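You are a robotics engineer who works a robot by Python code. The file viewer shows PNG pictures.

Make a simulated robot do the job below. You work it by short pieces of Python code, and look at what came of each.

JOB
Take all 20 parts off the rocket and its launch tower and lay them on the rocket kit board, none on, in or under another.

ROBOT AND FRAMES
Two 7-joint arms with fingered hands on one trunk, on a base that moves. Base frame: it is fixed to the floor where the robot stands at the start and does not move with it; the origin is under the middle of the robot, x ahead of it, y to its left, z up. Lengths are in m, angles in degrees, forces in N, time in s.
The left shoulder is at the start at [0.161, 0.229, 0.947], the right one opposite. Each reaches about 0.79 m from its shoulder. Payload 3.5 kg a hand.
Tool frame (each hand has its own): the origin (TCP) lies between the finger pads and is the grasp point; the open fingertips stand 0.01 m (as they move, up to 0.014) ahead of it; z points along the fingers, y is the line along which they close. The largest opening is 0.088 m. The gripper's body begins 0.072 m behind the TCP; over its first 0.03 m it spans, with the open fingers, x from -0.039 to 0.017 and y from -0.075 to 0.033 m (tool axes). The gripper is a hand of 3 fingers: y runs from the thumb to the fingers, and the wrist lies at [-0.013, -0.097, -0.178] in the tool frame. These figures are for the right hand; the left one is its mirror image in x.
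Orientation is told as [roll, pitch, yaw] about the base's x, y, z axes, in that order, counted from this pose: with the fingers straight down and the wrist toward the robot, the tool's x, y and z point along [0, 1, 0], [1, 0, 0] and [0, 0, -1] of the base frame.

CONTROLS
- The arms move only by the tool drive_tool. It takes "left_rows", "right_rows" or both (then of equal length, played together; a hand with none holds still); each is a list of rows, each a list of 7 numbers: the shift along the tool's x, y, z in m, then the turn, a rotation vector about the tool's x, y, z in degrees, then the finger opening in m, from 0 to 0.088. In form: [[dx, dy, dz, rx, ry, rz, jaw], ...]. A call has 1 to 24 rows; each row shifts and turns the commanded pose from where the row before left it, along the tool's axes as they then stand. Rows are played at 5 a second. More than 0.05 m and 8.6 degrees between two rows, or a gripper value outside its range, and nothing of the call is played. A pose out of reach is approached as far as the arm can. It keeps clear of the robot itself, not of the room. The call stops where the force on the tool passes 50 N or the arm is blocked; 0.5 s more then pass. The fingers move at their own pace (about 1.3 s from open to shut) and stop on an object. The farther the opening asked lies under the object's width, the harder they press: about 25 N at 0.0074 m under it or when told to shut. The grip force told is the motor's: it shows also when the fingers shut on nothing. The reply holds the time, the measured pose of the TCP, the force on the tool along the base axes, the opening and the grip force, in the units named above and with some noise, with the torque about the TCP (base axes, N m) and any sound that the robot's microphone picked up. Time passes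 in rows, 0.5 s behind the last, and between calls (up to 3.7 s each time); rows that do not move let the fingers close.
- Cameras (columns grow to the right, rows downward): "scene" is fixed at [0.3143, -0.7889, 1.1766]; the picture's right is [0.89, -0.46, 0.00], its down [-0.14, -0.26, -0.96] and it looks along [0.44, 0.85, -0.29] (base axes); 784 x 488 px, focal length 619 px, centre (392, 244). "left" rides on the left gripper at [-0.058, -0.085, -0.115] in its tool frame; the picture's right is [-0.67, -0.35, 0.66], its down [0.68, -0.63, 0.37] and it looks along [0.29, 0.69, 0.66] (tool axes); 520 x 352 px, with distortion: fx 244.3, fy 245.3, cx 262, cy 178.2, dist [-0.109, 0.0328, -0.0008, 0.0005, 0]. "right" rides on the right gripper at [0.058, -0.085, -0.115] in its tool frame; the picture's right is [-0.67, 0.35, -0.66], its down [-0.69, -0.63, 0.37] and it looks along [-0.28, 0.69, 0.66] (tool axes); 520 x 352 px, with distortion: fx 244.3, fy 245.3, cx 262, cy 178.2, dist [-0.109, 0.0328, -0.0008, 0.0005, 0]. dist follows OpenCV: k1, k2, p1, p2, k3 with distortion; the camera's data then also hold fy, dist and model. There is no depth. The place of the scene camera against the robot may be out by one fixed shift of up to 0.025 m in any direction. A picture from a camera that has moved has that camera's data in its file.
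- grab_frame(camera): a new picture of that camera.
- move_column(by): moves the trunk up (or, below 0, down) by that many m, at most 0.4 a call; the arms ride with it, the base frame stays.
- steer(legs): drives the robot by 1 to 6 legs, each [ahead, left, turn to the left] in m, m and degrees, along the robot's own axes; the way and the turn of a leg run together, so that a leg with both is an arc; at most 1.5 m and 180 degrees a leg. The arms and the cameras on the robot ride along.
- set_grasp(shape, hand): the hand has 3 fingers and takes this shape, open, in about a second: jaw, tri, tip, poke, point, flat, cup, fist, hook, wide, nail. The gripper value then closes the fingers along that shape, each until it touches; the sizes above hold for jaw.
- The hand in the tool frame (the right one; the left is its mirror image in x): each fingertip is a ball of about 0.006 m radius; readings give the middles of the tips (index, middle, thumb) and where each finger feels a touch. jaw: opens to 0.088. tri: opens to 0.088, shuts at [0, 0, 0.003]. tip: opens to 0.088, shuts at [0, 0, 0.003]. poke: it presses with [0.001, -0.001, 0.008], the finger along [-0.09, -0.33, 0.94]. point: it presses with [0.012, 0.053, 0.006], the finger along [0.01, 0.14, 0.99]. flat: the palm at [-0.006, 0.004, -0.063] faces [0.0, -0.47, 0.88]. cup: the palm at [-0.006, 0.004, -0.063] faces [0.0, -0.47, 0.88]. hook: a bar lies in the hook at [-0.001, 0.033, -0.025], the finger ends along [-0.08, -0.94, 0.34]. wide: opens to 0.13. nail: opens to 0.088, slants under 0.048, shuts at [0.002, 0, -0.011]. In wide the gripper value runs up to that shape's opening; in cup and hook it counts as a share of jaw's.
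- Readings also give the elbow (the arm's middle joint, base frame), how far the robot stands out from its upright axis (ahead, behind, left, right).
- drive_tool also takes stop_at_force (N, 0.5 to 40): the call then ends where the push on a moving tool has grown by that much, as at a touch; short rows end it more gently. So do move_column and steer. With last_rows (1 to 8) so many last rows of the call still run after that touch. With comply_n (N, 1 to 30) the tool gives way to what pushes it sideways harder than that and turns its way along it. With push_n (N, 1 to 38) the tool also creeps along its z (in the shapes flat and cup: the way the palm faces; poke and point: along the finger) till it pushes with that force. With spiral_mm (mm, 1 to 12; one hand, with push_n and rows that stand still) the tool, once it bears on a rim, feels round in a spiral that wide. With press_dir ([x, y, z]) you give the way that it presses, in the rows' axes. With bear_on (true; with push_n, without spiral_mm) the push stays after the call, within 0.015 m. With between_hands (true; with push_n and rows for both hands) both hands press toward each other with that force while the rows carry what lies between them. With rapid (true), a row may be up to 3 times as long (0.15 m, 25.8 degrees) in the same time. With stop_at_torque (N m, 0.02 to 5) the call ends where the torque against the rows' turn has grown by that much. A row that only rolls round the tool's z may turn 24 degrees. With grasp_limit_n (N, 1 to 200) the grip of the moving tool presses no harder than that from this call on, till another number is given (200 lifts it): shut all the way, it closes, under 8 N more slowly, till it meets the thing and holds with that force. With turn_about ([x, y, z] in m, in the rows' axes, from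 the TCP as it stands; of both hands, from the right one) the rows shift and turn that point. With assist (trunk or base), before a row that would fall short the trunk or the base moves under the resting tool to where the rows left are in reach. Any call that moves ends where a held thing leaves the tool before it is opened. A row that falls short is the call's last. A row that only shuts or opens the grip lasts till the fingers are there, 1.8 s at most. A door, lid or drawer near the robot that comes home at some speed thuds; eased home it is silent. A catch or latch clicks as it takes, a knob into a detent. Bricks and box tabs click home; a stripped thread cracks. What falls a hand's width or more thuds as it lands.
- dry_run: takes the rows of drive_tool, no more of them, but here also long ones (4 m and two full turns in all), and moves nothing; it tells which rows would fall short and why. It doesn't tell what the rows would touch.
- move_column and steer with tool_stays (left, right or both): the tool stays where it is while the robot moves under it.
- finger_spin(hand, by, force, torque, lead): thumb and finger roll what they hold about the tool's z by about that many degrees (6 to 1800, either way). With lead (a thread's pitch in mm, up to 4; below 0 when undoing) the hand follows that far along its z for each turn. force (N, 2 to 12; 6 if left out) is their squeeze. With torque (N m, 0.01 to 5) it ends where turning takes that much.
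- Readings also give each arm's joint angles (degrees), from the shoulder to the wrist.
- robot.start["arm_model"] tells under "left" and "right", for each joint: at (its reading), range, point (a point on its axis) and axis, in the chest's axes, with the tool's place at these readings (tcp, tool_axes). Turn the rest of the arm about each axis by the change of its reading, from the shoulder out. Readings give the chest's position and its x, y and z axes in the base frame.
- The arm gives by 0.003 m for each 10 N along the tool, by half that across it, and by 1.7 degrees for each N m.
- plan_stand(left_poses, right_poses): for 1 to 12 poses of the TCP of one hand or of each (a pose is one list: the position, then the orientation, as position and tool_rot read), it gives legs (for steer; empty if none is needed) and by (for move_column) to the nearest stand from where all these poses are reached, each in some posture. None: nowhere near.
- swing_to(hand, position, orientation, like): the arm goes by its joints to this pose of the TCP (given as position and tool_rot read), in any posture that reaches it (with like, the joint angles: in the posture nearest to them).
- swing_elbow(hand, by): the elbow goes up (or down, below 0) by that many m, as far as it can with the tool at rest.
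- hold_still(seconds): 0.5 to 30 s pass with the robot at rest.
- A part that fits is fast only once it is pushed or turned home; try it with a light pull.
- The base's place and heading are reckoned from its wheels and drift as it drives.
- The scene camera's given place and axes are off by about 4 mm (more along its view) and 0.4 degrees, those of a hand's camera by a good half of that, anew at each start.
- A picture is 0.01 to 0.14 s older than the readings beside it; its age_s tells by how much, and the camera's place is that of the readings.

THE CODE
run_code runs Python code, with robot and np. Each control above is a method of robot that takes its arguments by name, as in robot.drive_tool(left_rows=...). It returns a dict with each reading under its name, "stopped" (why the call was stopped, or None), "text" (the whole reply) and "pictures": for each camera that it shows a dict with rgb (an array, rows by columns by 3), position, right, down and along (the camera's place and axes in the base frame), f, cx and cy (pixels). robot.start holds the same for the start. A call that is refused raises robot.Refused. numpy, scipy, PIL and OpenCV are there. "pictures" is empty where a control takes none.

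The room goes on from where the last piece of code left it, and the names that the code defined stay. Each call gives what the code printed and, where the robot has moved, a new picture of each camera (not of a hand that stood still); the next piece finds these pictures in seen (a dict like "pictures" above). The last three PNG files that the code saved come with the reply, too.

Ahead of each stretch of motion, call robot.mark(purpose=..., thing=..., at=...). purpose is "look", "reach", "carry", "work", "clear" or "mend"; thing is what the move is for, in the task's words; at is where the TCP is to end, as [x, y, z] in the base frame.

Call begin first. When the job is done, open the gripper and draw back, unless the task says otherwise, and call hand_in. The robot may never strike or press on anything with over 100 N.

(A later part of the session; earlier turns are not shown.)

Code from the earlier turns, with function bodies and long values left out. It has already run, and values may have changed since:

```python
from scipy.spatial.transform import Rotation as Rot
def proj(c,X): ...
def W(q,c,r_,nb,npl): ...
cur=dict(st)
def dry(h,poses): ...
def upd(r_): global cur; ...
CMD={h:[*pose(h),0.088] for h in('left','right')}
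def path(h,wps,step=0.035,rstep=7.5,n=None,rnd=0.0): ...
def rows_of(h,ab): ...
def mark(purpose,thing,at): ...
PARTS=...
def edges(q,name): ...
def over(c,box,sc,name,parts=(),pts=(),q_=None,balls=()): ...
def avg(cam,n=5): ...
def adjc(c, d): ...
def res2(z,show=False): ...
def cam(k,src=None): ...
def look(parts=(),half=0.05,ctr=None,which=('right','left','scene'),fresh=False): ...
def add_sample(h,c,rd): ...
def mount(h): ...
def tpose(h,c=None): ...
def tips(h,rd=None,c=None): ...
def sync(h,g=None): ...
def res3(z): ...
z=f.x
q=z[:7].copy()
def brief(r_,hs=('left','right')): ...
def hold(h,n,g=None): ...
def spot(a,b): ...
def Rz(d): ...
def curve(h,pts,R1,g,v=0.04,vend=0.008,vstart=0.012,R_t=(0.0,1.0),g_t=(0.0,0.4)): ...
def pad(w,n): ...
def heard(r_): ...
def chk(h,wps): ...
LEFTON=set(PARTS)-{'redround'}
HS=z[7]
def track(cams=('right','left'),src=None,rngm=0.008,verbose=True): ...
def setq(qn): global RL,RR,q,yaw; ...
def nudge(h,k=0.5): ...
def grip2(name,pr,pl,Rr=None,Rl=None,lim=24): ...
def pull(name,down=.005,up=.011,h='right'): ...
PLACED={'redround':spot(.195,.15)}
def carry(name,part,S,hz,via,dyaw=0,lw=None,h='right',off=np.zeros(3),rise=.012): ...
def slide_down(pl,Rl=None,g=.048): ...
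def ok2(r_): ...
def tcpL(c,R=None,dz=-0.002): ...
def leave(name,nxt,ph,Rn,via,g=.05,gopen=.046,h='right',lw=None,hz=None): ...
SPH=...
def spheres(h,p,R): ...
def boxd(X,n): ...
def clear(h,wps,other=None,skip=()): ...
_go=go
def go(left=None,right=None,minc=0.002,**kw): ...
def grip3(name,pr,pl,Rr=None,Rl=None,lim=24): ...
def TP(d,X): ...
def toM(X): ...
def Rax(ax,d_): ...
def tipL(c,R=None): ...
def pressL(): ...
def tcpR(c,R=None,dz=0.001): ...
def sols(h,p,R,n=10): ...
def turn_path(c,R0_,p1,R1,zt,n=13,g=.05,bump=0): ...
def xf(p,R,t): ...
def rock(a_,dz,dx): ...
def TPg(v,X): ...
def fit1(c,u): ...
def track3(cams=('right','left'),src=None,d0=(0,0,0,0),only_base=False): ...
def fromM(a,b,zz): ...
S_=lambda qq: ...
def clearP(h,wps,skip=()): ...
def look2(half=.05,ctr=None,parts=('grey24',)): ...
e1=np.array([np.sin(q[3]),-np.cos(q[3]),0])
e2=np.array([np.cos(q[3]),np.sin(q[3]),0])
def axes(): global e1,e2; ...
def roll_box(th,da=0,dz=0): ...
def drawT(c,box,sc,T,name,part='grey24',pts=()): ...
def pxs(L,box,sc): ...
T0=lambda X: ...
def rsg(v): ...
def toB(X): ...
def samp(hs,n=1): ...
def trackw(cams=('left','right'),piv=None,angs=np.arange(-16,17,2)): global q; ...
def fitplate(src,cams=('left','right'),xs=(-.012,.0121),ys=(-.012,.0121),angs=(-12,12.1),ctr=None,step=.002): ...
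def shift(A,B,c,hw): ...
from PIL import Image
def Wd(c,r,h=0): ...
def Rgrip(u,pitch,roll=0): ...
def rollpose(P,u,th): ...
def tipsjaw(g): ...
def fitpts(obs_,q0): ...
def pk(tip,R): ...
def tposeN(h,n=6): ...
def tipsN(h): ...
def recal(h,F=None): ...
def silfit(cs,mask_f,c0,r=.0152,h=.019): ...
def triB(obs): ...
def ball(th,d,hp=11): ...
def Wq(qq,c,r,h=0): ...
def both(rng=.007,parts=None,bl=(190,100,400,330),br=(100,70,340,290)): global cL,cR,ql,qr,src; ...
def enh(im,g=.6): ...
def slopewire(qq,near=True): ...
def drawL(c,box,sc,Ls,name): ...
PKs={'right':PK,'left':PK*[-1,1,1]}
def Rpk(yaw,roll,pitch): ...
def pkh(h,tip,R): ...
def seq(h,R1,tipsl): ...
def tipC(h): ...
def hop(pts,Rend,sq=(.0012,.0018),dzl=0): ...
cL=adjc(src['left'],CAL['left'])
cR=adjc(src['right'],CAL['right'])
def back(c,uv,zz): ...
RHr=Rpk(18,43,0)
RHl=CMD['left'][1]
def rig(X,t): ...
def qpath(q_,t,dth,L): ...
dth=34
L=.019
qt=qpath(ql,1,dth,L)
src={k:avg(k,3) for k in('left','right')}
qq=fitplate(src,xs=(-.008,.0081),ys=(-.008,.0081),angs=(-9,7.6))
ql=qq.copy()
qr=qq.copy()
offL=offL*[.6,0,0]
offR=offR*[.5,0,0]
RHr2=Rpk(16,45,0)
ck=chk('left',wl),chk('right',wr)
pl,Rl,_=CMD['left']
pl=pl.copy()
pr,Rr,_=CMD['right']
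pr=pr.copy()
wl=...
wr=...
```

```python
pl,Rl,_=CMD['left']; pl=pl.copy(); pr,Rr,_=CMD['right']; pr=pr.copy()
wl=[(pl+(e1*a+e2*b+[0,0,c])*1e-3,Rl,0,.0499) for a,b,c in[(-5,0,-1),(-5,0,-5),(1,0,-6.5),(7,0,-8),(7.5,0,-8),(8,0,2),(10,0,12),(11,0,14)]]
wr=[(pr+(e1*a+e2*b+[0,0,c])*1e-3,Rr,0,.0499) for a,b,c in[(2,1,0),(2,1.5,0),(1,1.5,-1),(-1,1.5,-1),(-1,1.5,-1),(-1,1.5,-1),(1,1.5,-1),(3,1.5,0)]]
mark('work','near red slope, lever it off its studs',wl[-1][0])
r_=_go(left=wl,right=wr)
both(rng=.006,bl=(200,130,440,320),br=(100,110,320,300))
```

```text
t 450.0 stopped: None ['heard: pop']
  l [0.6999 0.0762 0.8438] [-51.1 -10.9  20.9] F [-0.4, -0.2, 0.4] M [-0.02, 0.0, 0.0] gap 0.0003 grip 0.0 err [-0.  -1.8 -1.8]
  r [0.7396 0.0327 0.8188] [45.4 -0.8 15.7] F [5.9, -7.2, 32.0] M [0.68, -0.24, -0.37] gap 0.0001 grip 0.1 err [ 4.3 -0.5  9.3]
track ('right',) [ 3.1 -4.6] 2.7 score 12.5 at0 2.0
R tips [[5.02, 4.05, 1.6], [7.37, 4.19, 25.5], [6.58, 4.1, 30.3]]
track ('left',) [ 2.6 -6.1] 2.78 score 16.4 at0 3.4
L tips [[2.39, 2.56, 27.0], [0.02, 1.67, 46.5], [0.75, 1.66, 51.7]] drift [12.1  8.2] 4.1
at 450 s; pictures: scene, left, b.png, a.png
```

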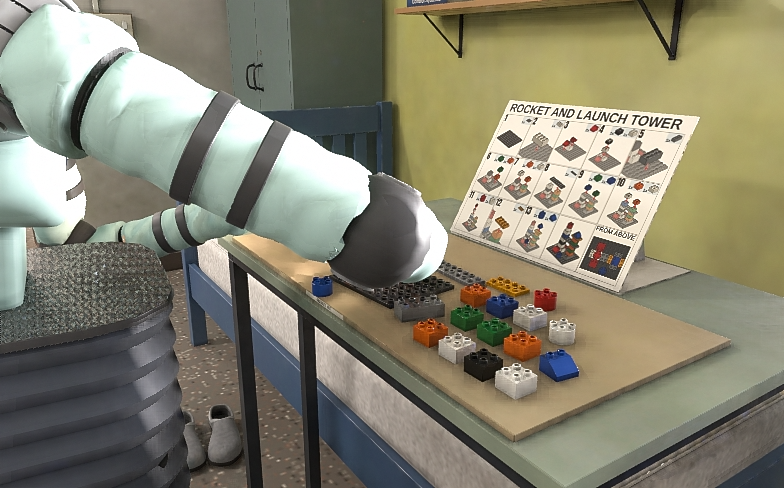

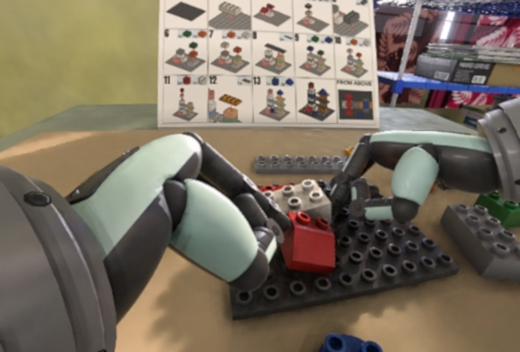

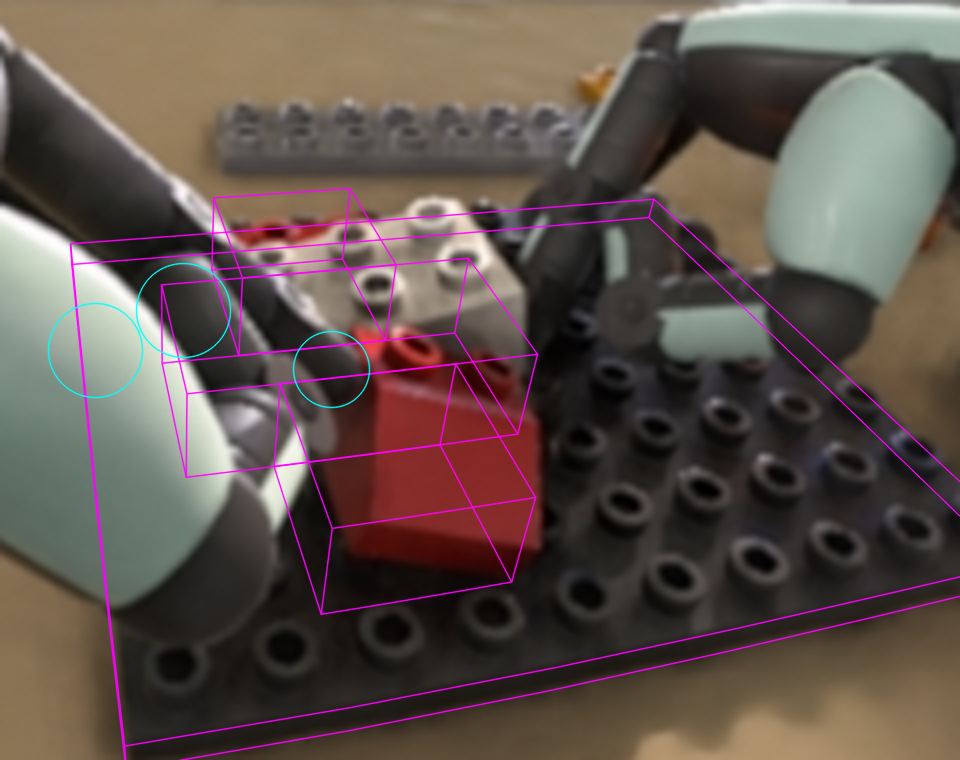

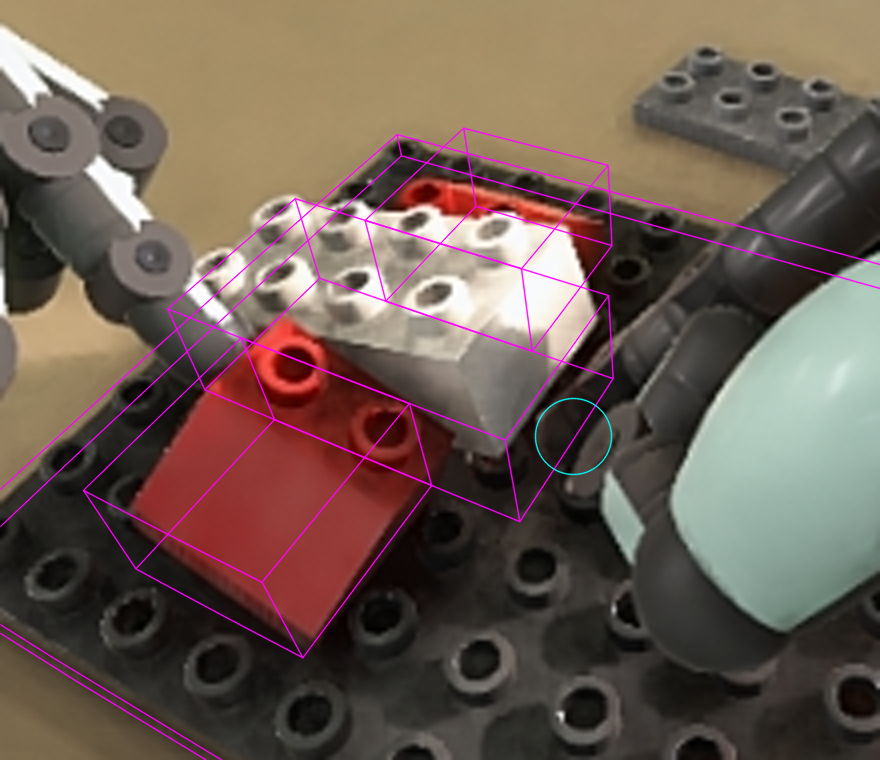

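```python
import inspect
both()
s=avg('scene',3)
Image.fromarray(s['rgb'].astype(np.uint8)).resize((1568,976)).save('/tmp/c.png')
print(LEFTON, PLACED.keys())
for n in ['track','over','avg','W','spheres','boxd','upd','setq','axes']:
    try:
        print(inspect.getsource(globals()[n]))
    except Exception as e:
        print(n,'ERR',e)
print(cur['text'])
```

```text
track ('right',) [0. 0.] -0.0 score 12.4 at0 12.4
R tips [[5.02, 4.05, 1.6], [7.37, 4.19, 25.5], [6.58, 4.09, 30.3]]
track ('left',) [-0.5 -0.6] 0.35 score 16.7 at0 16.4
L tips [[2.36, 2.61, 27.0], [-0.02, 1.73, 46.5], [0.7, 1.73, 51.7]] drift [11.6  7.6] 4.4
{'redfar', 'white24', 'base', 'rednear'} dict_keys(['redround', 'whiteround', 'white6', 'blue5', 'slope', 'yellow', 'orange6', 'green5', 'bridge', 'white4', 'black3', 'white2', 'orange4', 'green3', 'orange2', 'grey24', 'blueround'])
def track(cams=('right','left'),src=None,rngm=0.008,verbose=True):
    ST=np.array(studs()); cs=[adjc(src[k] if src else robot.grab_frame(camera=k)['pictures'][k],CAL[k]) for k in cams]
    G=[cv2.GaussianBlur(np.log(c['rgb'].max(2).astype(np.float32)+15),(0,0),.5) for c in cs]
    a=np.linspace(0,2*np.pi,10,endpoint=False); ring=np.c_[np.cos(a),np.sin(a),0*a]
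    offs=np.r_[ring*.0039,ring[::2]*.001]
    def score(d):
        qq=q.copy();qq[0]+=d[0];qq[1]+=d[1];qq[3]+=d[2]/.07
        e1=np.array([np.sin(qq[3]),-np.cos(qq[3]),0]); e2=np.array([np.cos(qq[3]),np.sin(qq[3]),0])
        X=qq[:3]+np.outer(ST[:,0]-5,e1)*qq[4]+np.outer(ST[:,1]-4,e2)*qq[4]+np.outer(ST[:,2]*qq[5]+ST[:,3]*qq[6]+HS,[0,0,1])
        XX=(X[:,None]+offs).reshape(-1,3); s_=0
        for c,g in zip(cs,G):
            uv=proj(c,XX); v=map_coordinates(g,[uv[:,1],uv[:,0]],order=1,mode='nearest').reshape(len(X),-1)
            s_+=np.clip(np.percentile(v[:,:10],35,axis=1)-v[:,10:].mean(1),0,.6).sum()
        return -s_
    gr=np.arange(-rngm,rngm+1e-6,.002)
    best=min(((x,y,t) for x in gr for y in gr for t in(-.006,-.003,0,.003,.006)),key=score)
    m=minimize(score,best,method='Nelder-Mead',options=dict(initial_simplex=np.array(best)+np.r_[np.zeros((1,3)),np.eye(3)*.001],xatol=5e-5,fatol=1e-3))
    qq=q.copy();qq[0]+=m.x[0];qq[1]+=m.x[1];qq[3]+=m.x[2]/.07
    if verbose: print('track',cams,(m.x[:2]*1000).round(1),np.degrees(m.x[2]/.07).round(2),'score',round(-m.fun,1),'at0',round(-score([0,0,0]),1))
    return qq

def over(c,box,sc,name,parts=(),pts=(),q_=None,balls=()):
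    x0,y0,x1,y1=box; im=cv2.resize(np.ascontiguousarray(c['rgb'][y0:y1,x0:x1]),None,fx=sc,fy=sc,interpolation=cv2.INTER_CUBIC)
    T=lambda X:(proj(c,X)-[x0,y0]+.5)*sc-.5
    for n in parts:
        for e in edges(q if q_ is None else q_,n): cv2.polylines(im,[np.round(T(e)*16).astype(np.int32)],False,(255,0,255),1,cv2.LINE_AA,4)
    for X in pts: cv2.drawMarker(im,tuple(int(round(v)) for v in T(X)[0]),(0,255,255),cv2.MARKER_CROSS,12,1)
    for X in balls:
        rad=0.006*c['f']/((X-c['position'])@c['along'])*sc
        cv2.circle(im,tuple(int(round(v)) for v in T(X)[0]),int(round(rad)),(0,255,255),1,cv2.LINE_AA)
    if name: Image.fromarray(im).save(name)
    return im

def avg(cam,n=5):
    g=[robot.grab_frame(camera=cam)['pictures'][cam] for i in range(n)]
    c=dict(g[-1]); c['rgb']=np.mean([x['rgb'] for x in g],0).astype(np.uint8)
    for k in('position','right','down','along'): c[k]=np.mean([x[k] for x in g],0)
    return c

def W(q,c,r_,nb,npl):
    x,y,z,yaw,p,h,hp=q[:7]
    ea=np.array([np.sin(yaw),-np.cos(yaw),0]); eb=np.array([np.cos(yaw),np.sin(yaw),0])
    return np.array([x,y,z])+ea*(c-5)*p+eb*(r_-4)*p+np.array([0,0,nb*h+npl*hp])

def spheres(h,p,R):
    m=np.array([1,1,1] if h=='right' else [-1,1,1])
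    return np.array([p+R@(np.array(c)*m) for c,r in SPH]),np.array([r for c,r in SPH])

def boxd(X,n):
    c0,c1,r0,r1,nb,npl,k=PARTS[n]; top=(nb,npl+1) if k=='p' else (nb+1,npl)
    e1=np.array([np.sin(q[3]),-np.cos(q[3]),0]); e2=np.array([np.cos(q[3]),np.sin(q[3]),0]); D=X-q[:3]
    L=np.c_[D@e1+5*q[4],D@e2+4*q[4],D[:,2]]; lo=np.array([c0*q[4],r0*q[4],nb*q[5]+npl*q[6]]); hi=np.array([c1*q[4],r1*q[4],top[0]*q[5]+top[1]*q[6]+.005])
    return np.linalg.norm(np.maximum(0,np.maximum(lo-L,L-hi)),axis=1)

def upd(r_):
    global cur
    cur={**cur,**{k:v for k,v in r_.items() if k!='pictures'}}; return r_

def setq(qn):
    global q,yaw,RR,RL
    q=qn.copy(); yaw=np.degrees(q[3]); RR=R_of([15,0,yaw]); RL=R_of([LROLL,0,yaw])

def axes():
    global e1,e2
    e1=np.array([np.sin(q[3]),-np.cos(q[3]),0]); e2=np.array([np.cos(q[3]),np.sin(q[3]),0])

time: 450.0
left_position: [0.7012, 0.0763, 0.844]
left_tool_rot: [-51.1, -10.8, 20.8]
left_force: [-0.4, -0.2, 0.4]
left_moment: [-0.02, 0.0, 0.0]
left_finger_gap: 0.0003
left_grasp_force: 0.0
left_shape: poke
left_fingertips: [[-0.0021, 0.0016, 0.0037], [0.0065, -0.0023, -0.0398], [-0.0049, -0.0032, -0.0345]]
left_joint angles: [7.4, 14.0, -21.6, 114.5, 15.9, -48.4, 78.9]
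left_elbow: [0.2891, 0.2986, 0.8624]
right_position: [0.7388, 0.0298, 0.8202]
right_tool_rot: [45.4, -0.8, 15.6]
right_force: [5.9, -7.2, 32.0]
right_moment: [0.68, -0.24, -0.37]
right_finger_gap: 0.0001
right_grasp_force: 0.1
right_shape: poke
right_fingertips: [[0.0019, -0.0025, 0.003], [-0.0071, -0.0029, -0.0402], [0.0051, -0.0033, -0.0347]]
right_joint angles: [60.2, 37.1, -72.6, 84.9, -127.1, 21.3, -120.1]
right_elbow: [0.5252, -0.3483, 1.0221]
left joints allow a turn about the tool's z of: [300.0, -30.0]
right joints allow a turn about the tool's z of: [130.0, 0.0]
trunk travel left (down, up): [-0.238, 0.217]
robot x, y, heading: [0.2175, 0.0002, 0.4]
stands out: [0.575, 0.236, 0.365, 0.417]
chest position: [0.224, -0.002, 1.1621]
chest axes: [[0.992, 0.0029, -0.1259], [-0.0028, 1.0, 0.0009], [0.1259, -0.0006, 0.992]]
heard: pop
at 450 s; pictures: b.png, a.png, c.png
```

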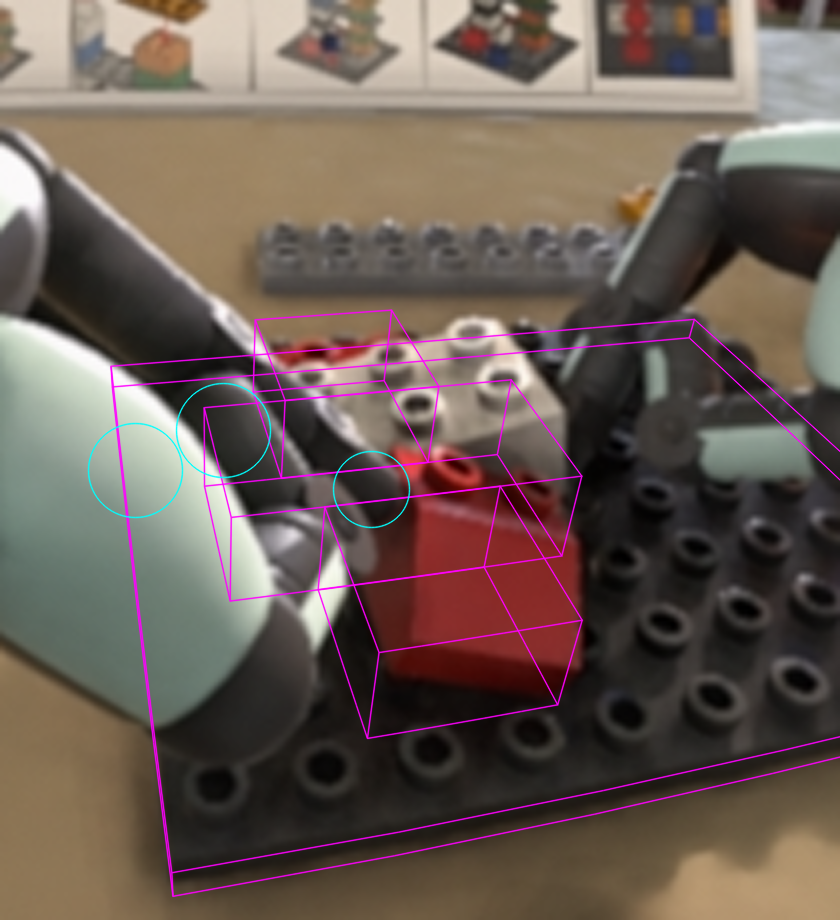

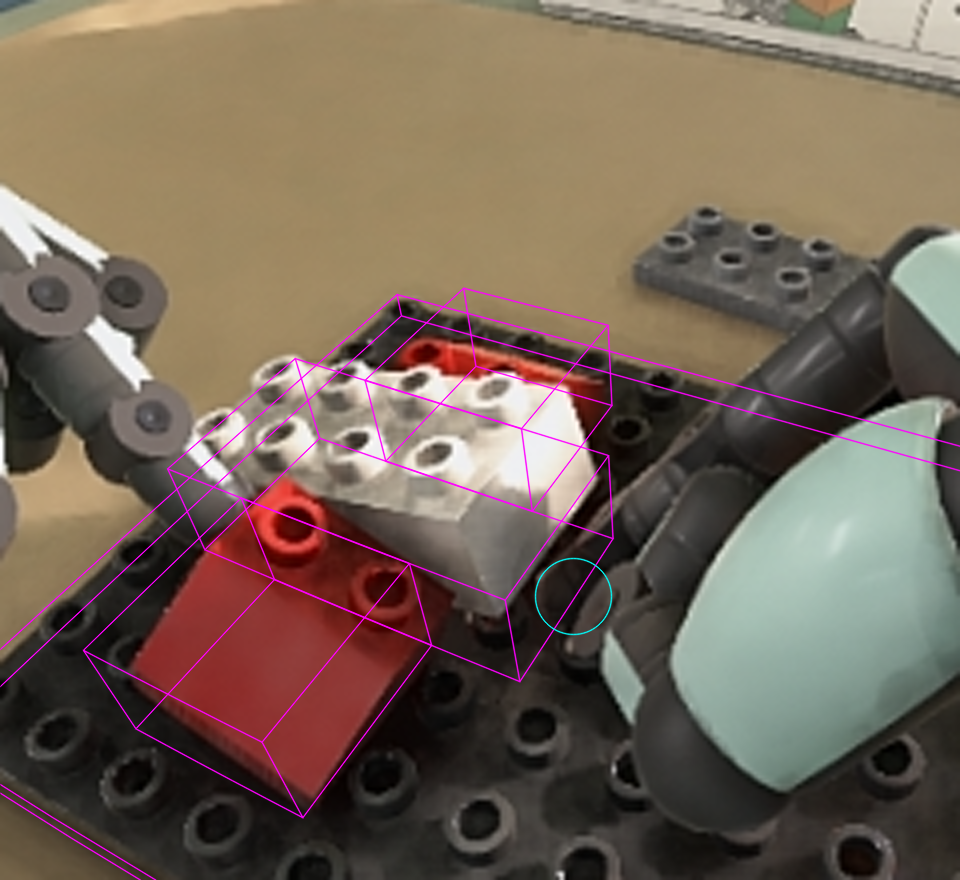

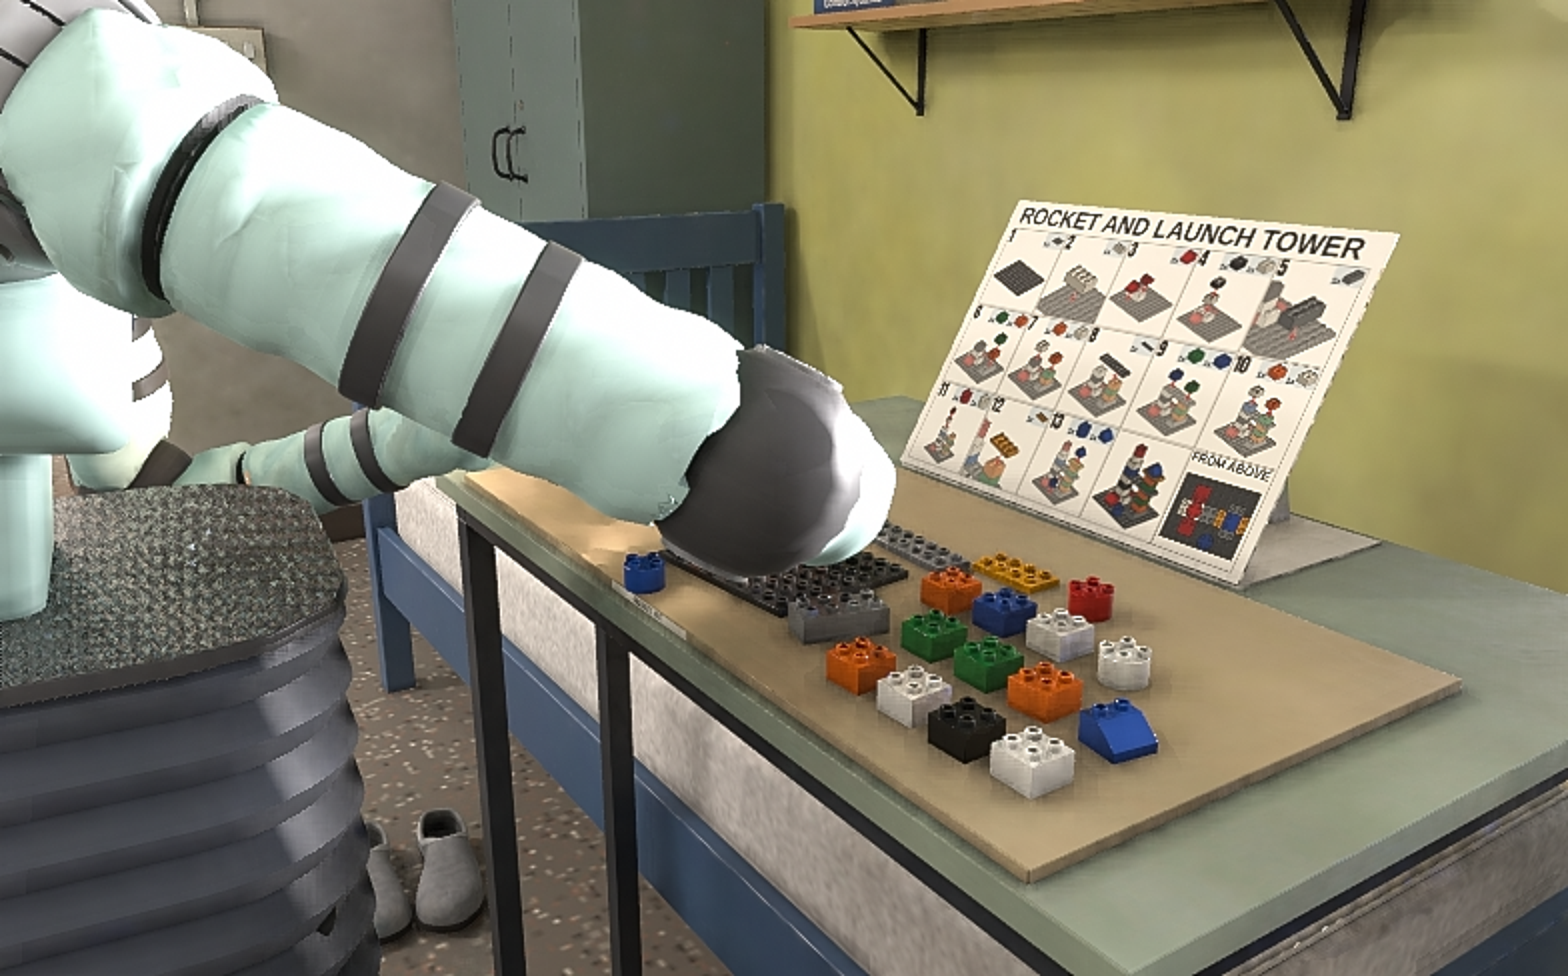

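```python
from scipy.optimize import least_squares
print(q, HS, PARTS['white24'],PARTS['rednear'],PARTS['redfar'],PARTS['base'])
print(SPH); print(PKs)
over(cL,(240,160,360,290),8,'/tmp/b.png'); over(cR,(120,140,270,285),7,'/tmp/a.png')
```

```text
[0.73294382 0.03654756 0.816412   0.20533451 0.0157734  0.01908947
 0.00588121] 0.005005747957319022 (1, 5, 3, 5, 0, 0, 'b') (2, 4, 1, 3, 0, 0, 'b') (2, 4, 5, 7, 0, 0, 'b') (0, 10, 0, 8, 0, -1, 'p')
[((0.058, -0.085, -0.115), 0.022), ((0.035, -0.085, -0.135), 0.02), ((-0.011, -0.025, -0.09), 0.03), ((-0.012, -0.05, -0.12), 0.036), ((-0.013, -0.075, -0.15), 0.04), ((-0.013, -0.097, -0.178), 0.045), ((-0.003, 0.005, -0.075), 0.022), ((-0.003, 0.025, -0.06), 0.021)]
{'right': array([0.0021, 0.    , 0.0029]), 'left': array([-0.0021,  0.    ,  0.0029])}
at 450 s; pictures: b.png, a.png
```

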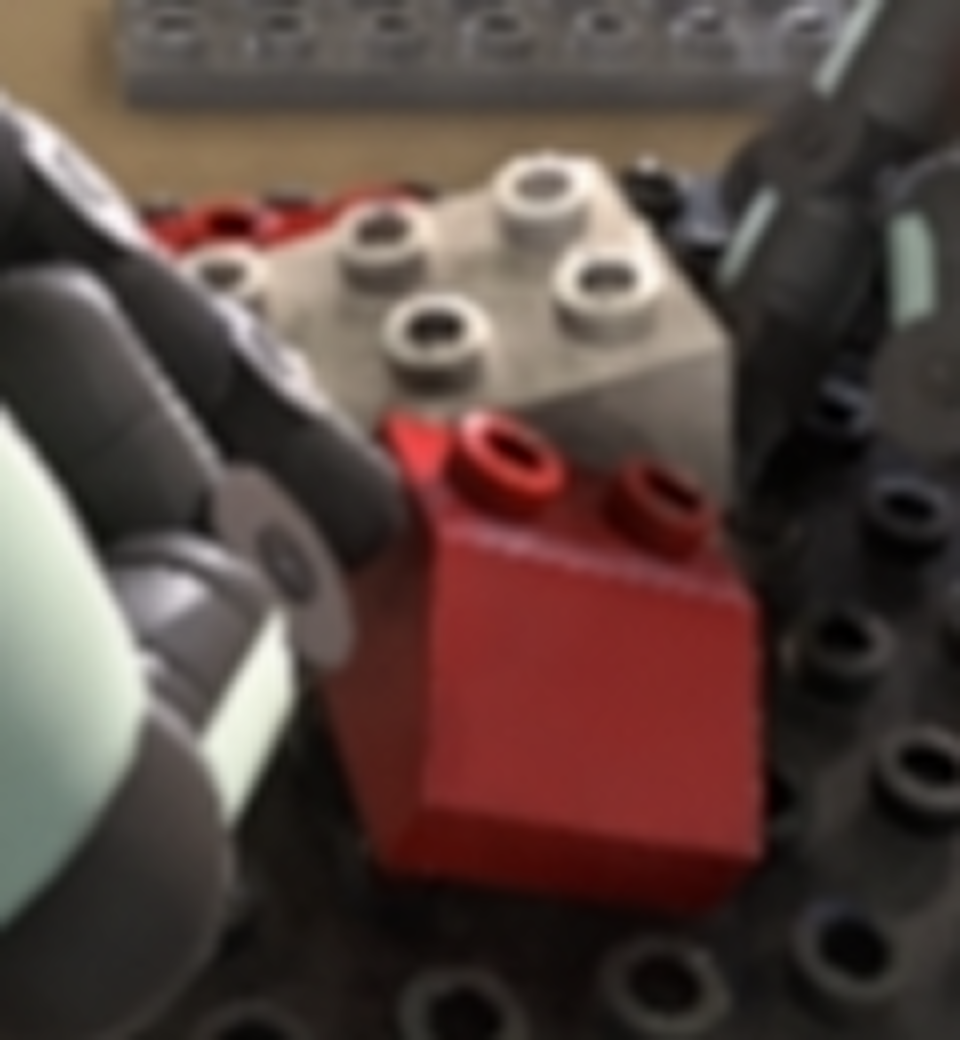

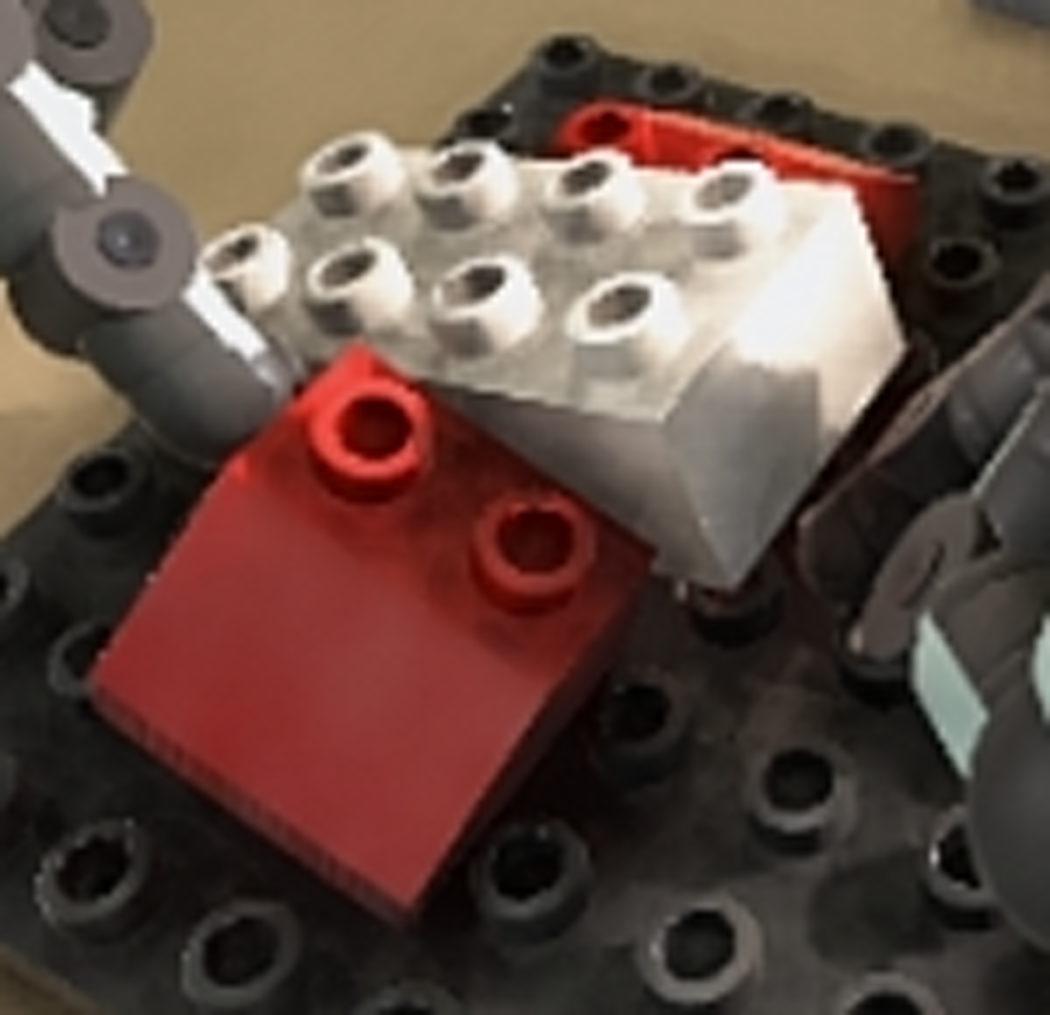

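```python
PIT=q[4]*1000
def Pw(qq,P):
    a=np.array([np.sin(qq[3]),-np.cos(qq[3]),0]); b=np.array([np.cos(qq[3]),np.sin(qq[3]),0])
    P=np.atleast_2d(P)*1e-3
    return W(qq,0,0,0,0)+P[:,[0]]*a+P[:,[1]]*b+P[:,[2]]*np.array([0,0,1])
def loc(c,r,h): return np.array([c*PIT,r*PIT,h])
def rigid(x,P,c0): return (np.atleast_2d(P)-c0)@Rot.from_rotvec(x[3:6]).as_matrix().T+c0+x[:3]
def fitpart(obs,c0,x0=None):
    def res(x):
        out=[]
        for cam,qq,box,sc,pts in obs:
            P=np.array([loc(*p[0]) for p in pts]); uv=(np.array([p[1] for p in pts])+.5)/sc-.5+box
            out.append((proj(cam,Pw(qq,rigid(x,P,c0)))-uv).ravel())
        return np.concatenate(out)
    m=least_squares(res,np.zeros(6) if x0 is None else x0,loss='soft_l1'); print('shift',m.x[:3].round(1),'rot',np.degrees(m.x[3:]).round(1),'rms',np.sqrt((m.fun**2).mean()).round(2)); return m.x
def showc(x,c0,pts):
    for p in pts:
        v=rigid(x,loc(*p),c0)[0]; print(p,'->',(round(v[0]/PIT,2),round(v[1]/PIT,2),round(v[2],1)))
H=19.1;S=24.1
oR=[((1.5,3.5,S),(240,250)),((2.5,3.5,S),(350,268)),((3.5,3.5,S),(478,286)),((4.5,3.5,S),(620,303)),((1.5,4.5,S),(345,157)),((2.5,4.5,S),(460,167)),((3.5,4.5,S),(583,180)),((4.5,4.5,S),(724,190)),((5,3,H),(662,420)),((5,3,0),(733,588)),((5,5,0),(905,350)),((5,5,H),(852,188))]
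oL=[((4.5,3.5,S),(602,278)),((3.5,3.5,S),(437,327)),((4.5,4.5,S),(542,183)),((3.5,4.5,S),(385,230)),((2.5,4.5,S),(225,275)),((5,3,H),(727,340))]
cw=loc(3,4,0)
for obs in ([(cR,qr,(120,140),7,oR)],[(cR,qr,(120,140),7,oR),(cL,ql,(240,160),8,oL)]):
    xw=fitpart(obs,cw); showc(xw,cw,[(1,3,0),(1,5,0),(5,3,0),(5,5,0),(1,4,H),(5,4,H)])
LIP=6.
oR=[((2.5,2.5,S),(373,423)),((3.5,2.5,S),(537,537)),((2,3,H),(358,342)),((4,3,H),(655,550)),((2,2,H),(225,465)),((2,1,LIP),(92,682)),((4,1,LIP),(405,908))]
oL=[((2.5,2.5,S),(512,453)),((3.5,2.5,S),(667,492)),((2,3,H),(385,417)),((2,2,H),(440,530)),((4,2,H),(755,605)),((2,1,LIP),(425,805)),((4,1,LIP),(760,857)),((2,1,0),(385,868)),((4,1,0),(705,912))]
cn=loc(3,2,0)
xn=fitpart([(cR,qr,(120,140),7,oR),(cL,ql,(240,160),8,oL)],cn); showc(xn,cn,[(2,1,0),(2,3,0),(4,1,0),(4,3,0),(2,2.5,H),(4,2.5,H)])
```

```text
shift [-4.3  4.6  0.2] rot [  0.2 -12.9   0.2] rms 0.31
(1, 3, 0) -> (np.float64(0.78), np.float64(3.29), np.float64(-6.9))
(1, 5, 0) -> (np.float64(0.78), np.float64(5.29), np.float64(-6.8))
(5, 3, 0) -> (np.float64(4.68), np.float64(3.3), np.float64(7.2))
(5, 5, 0) -> (np.float64(4.68), np.float64(5.3), np.float64(7.3))
(1, 4, 19.1) -> (np.float64(0.51), np.float64(4.28), np.float64(11.8))
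(5, 4, 19.1) -> (np.float64(4.41), np.float64(4.3), np.float64(25.9))
shift [0.8 0.1 5.5] rot [ -1.1 -14.9  -0.8] rms 1.24
(1, 3, 0) -> (np.float64(1.1), np.float64(3.03), np.float64(-2.4))
(1, 5, 0) -> (np.float64(1.13), np.float64(5.03), np.float64(-2.9))
(5, 3, 0) -> (np.float64(4.96), np.float64(2.99), np.float64(13.9))
(5, 5, 0) -> (np.float64(5.0), np.float64(4.99), np.float64(13.3))
(1, 4, 19.1) -> (np.float64(0.8), np.float64(4.05), np.float64(15.8))
(5, 4, 19.1) -> (np.float64(4.67), np.float64(4.01), np.float64(32.0))
shift [2.  0.9 5.2] rot [-1.1 23.  -0.6] rms 1.3
(2, 1, 0) -> (np.float64(2.2), np.float64(1.07), np.float64(11.6))
(2, 3, 0) -> (np.float64(2.21), np.float64(3.07), np.float64(11.0))
(4, 1, 0) -> (np.float64(4.04), np.float64(1.04), np.float64(-0.7))
(4, 3, 0) -> (np.float64(4.05), np.float64(3.04), np.float64(-1.3))
(2, 2.5, 19.1) -> (np.float64(2.68), np.float64(2.59), np.float64(28.8))
(4, 2.5, 19.1) -> (np.float64(4.52), np.float64(2.56), np.float64(16.5))
at 450 s; pictures: none, as the robot has not moved
```

```python
def Tw(qq,x,row,h): return Pw(qq,[x,row*PIT,h])[0]
def pol(rho,al,P=(63.7,-1),sg=-1): return P[0]+sg*rho*np.cos(np.radians(al)),P[1]+rho*np.sin(np.radians(al))
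setq(ql); axes()
Rl=CMD['left'][1]
off=tipC('left')-tipsN('left')[0]; print('cmd-meas',(off*1e3).round(1), 'finger dir',toB(Wd(0,0,0)+0.0158*(Rl@np.array([.09,-.33,.94]))))
wl=[]
for rho,al,row in [(37.2,42,2.5),(36.5,36,2.4),(35.8,30,2.25),(35,25,2.15),(34.3,20,2.05),(33,17,2.0),(31,17.5,2.0),(29,19,2.0),(27,23,2.0),(26,28,2.0),(25.5,35,2.0),(25,42,2.05)]:
    x,h=pol(rho,al); wl.append((pkh('left',Tw(ql,x,row,h),Rl),Rl,0,.0499))
print(chk('left',wl),clear('left',wl))
mark('work','near red slope',wl[-1][0])
r=_go(left=wl,stop_at_force=12)
both(rng=.003,parts=('base',))
```

```text
cmd-meas [-1.8  1.8  2. ] finger dir [[  0.7   -0.09 -11.2 ]]
[31, 31, 31, 31, 31, 32, 32, 32, 32, 32, 32, 32] ((np.float64(0.019), 'white24', 7, 9), (np.float64(0.095), 'hand', [0, 0], 11))
t 453.2 stopped: None []
  l [0.6934 0.0666 0.8329] [-51.1 -10.9  21. ] F [-0.6, -0.7, 0.9] M [-0.02, 0.01, 0.0] gap 0.0003 grip 0.1 err [-1.2  0.   0.5]
  r [0.7395 0.0328 0.8189] [45.4 -0.7 15.7] F [5.7, -7.7, 30.5] M [0.65, -0.27, -0.38] gap 0.0001 grip 0.0 err [ 4.3 -0.3  9.4]
track ('right',) [-0.4  0.8] 0.31 score 11.0 at0 10.7
R tips [[5.07, 4.06, 1.7], [7.41, 4.18, 25.6], [6.63, 4.1, 30.4]]
track ('left',) [0.5 0.7] 0.26 score 14.0 at0 11.9
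L tips [[2.9, 2.05, 16.1], [0.51, 1.18, 35.6], [1.24, 1.17, 40.9]] drift [12.   8.4] 4.7
at 453 s; pictures: scene, left, b.png, a.png
```

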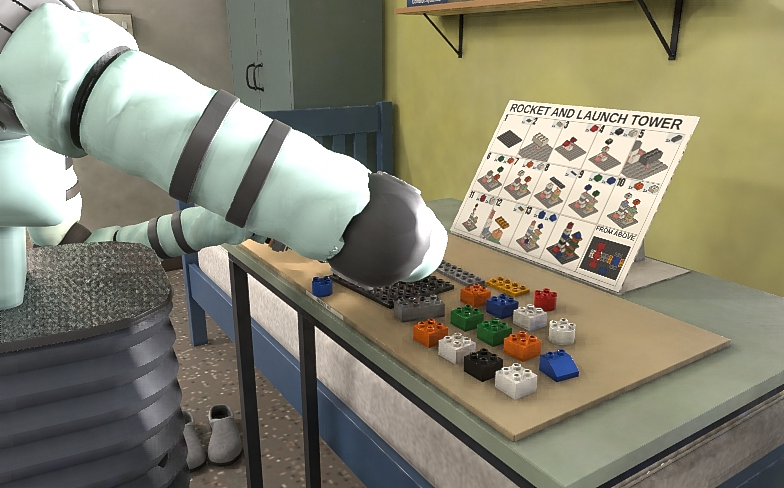

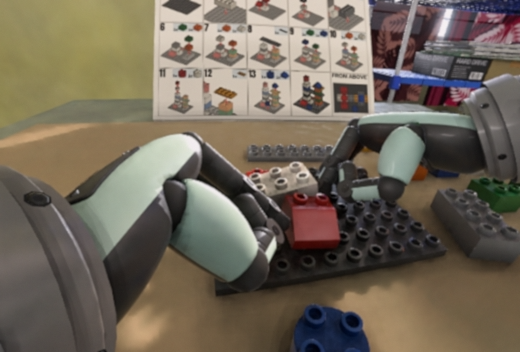

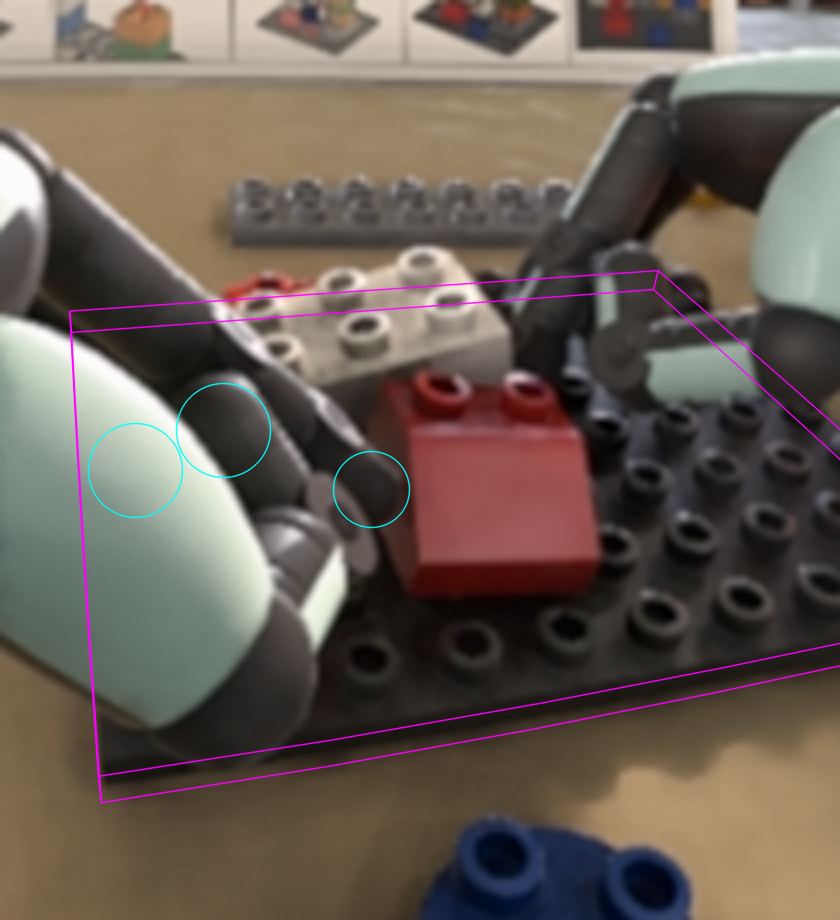

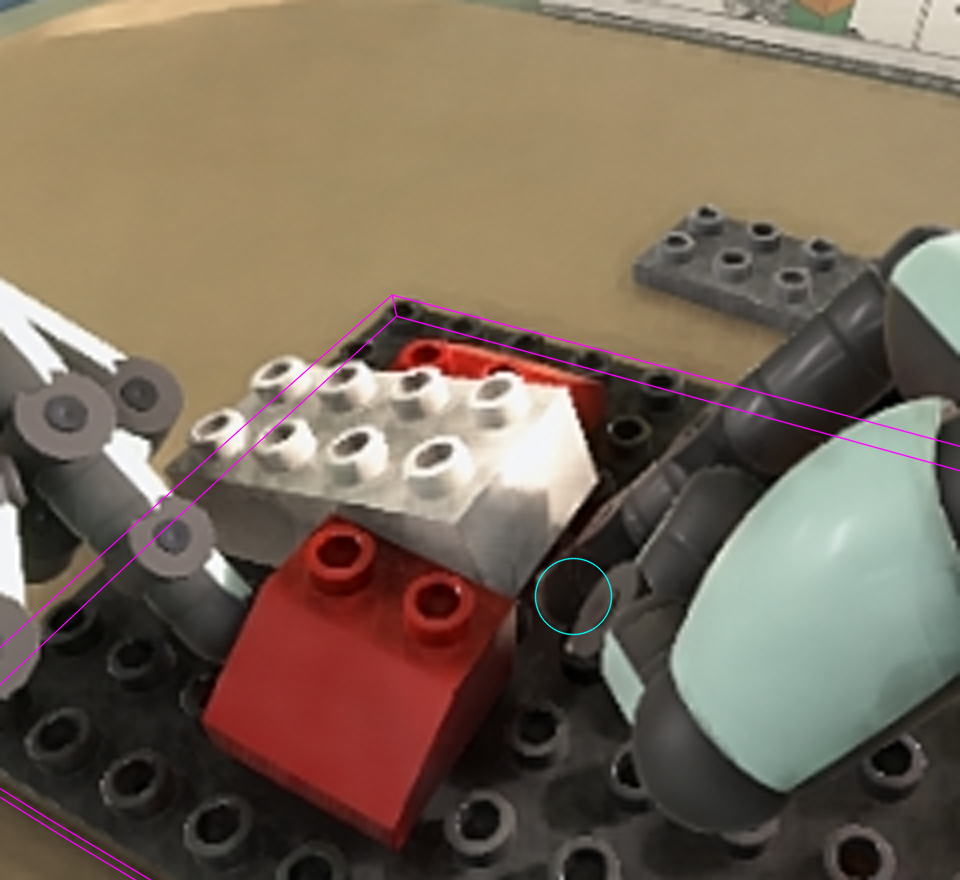

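```python
over(cL,(240,150,360,270),8,'/tmp/b.png'); over(cR,(120,140,270,290),7,'/tmp/a.png')
```

```text
at 453 s; pictures: b.png, a.png
```

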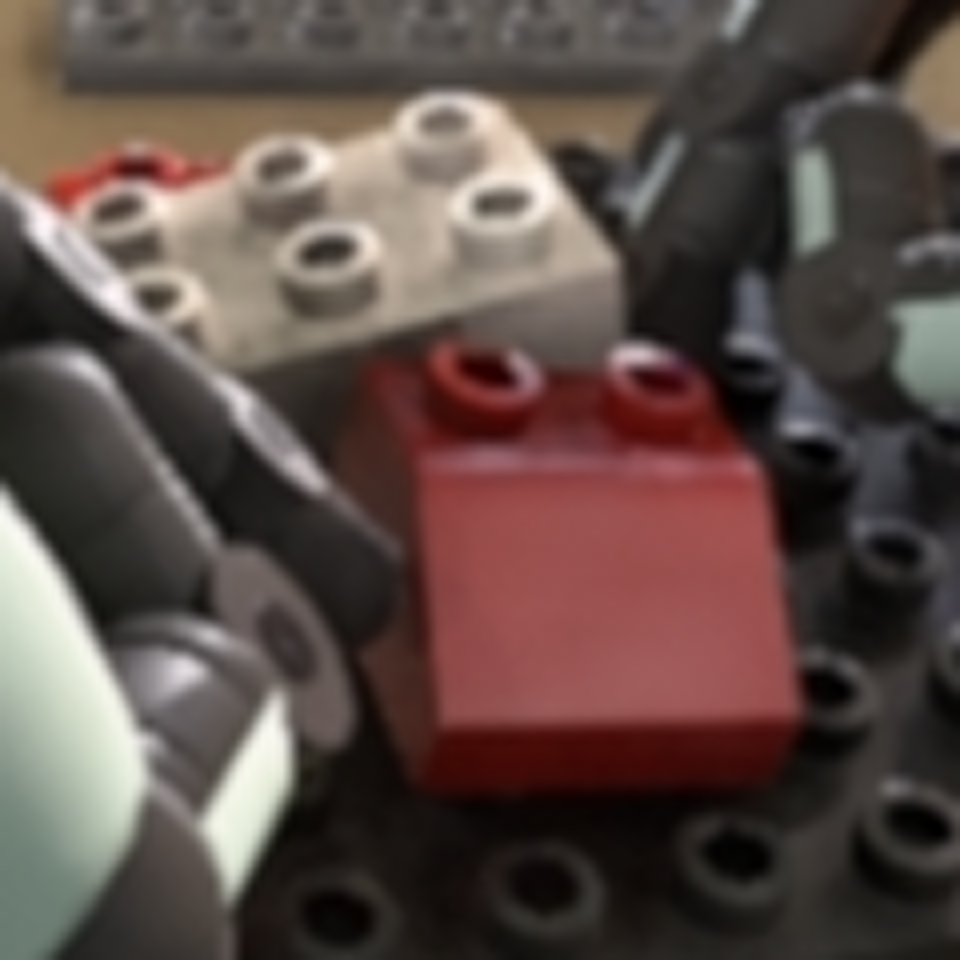

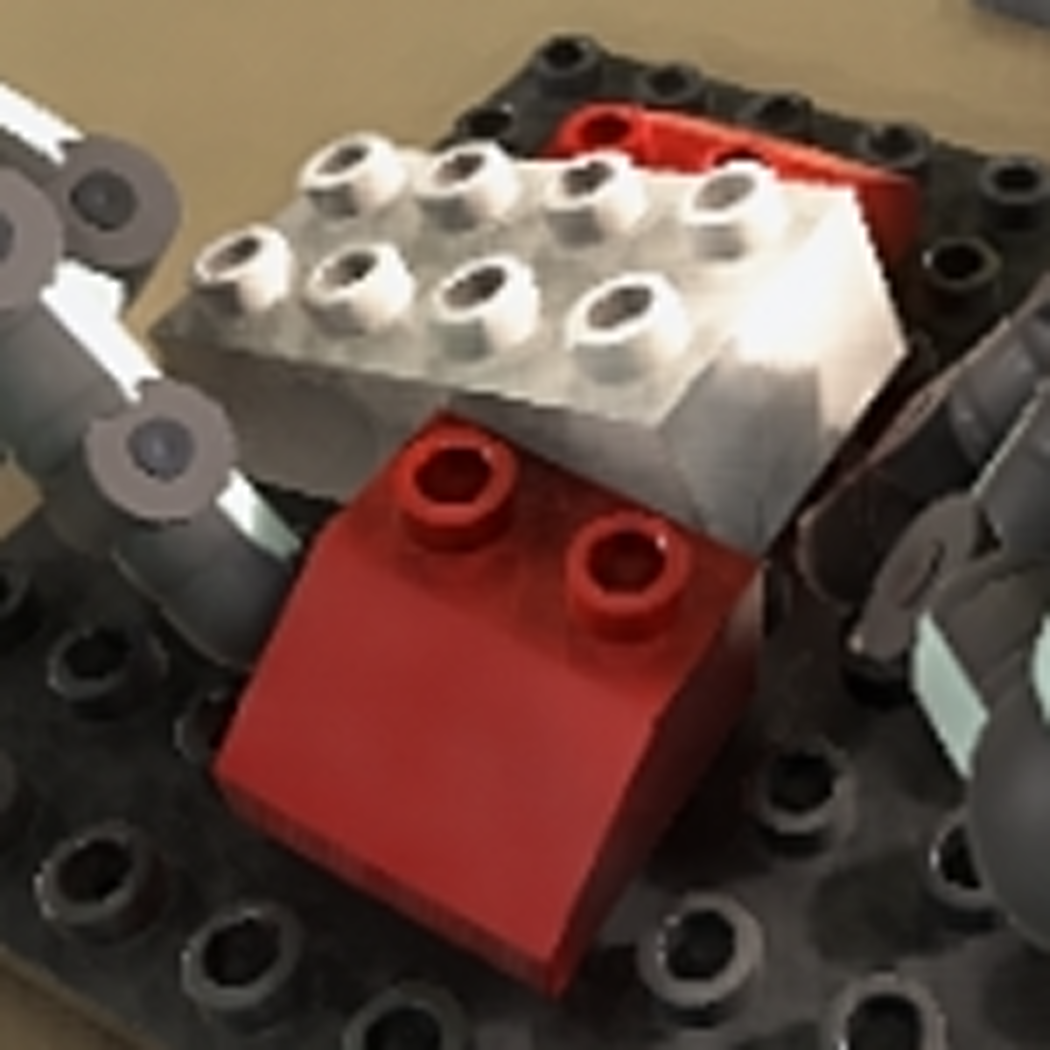

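```python
oR=[((2.5,2.5,S),(458,470)),((3.5,2.5,S),(628,560)),((2,3,H),(442,410)),((4,3,H),(760,557)),((2,2,H),(318,532)),((4,2,H),(660,707)),((2,1,LIP),(213,770)),((4,1,LIP),(555,958)),((4,1,0),(553,998))]
oL=[((2.5,2.5,S),(485,372)),((3.5,2.5,S),(655,375)),((2,3,H),(372,362)),((2,2,H),(417,462)),((4,2,H),(765,467)),((2,1,LIP),(442,725)),((4,1,LIP),(803,718)),((2,1,0),(420,788)),((4,1,0),(780,782))]
for obs in ([(cR,qr,(120,140),7,oR)],[(cL,ql,(240,150),8,oL)],[(cR,qr,(120,140),7,oR),(cL,ql,(240,150),8,oL)]):
    xn=fitpart(obs,cn); showc(xn,cn,[(2,1,0),(2,3,0),(4,1,0),(4,3,0)])
```

```text
shift [12.4  3.3 -2. ] rot [-2.2  9.5  1. ] rms 0.45
(2, 1, 0) -> (np.float64(2.82), np.float64(1.2), np.float64(1.2))
(2, 3, 0) -> (np.float64(2.78), np.float64(3.19), np.float64(0.0))
(4, 1, 0) -> (np.float64(4.79), np.float64(1.23), np.float64(-4.0))
(4, 3, 0) -> (np.float64(4.75), np.float64(3.22), np.float64(-5.2))
shift [18.1  3.6  2.4] rot [-2.7  7.7 -1.7] rms 0.53
(2, 1, 0) -> (np.float64(3.13), np.float64(1.26), np.float64(5.2))
(2, 3, 0) -> (np.float64(3.18), np.float64(3.26), np.float64(3.7))
(4, 1, 0) -> (np.float64(5.11), np.float64(1.2), np.float64(1.0))
(4, 3, 0) -> (np.float64(5.17), np.float64(3.19), np.float64(-0.5))
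shift [16.5  1.1  4.3] rot [-1.   7.9 -0.6] rms 1.35
(2, 1, 0) -> (np.float64(3.05), np.float64(1.08), np.float64(6.8))
(2, 3, 0) -> (np.float64(3.07), np.float64(3.08), np.float64(6.2))
(4, 1, 0) -> (np.float64(5.03), np.float64(1.06), np.float64(2.4))
(4, 3, 0) -> (np.float64(5.05), np.float64(3.06), np.float64(1.8))
at 453 s; pictures: none, as the robot has not moved
```

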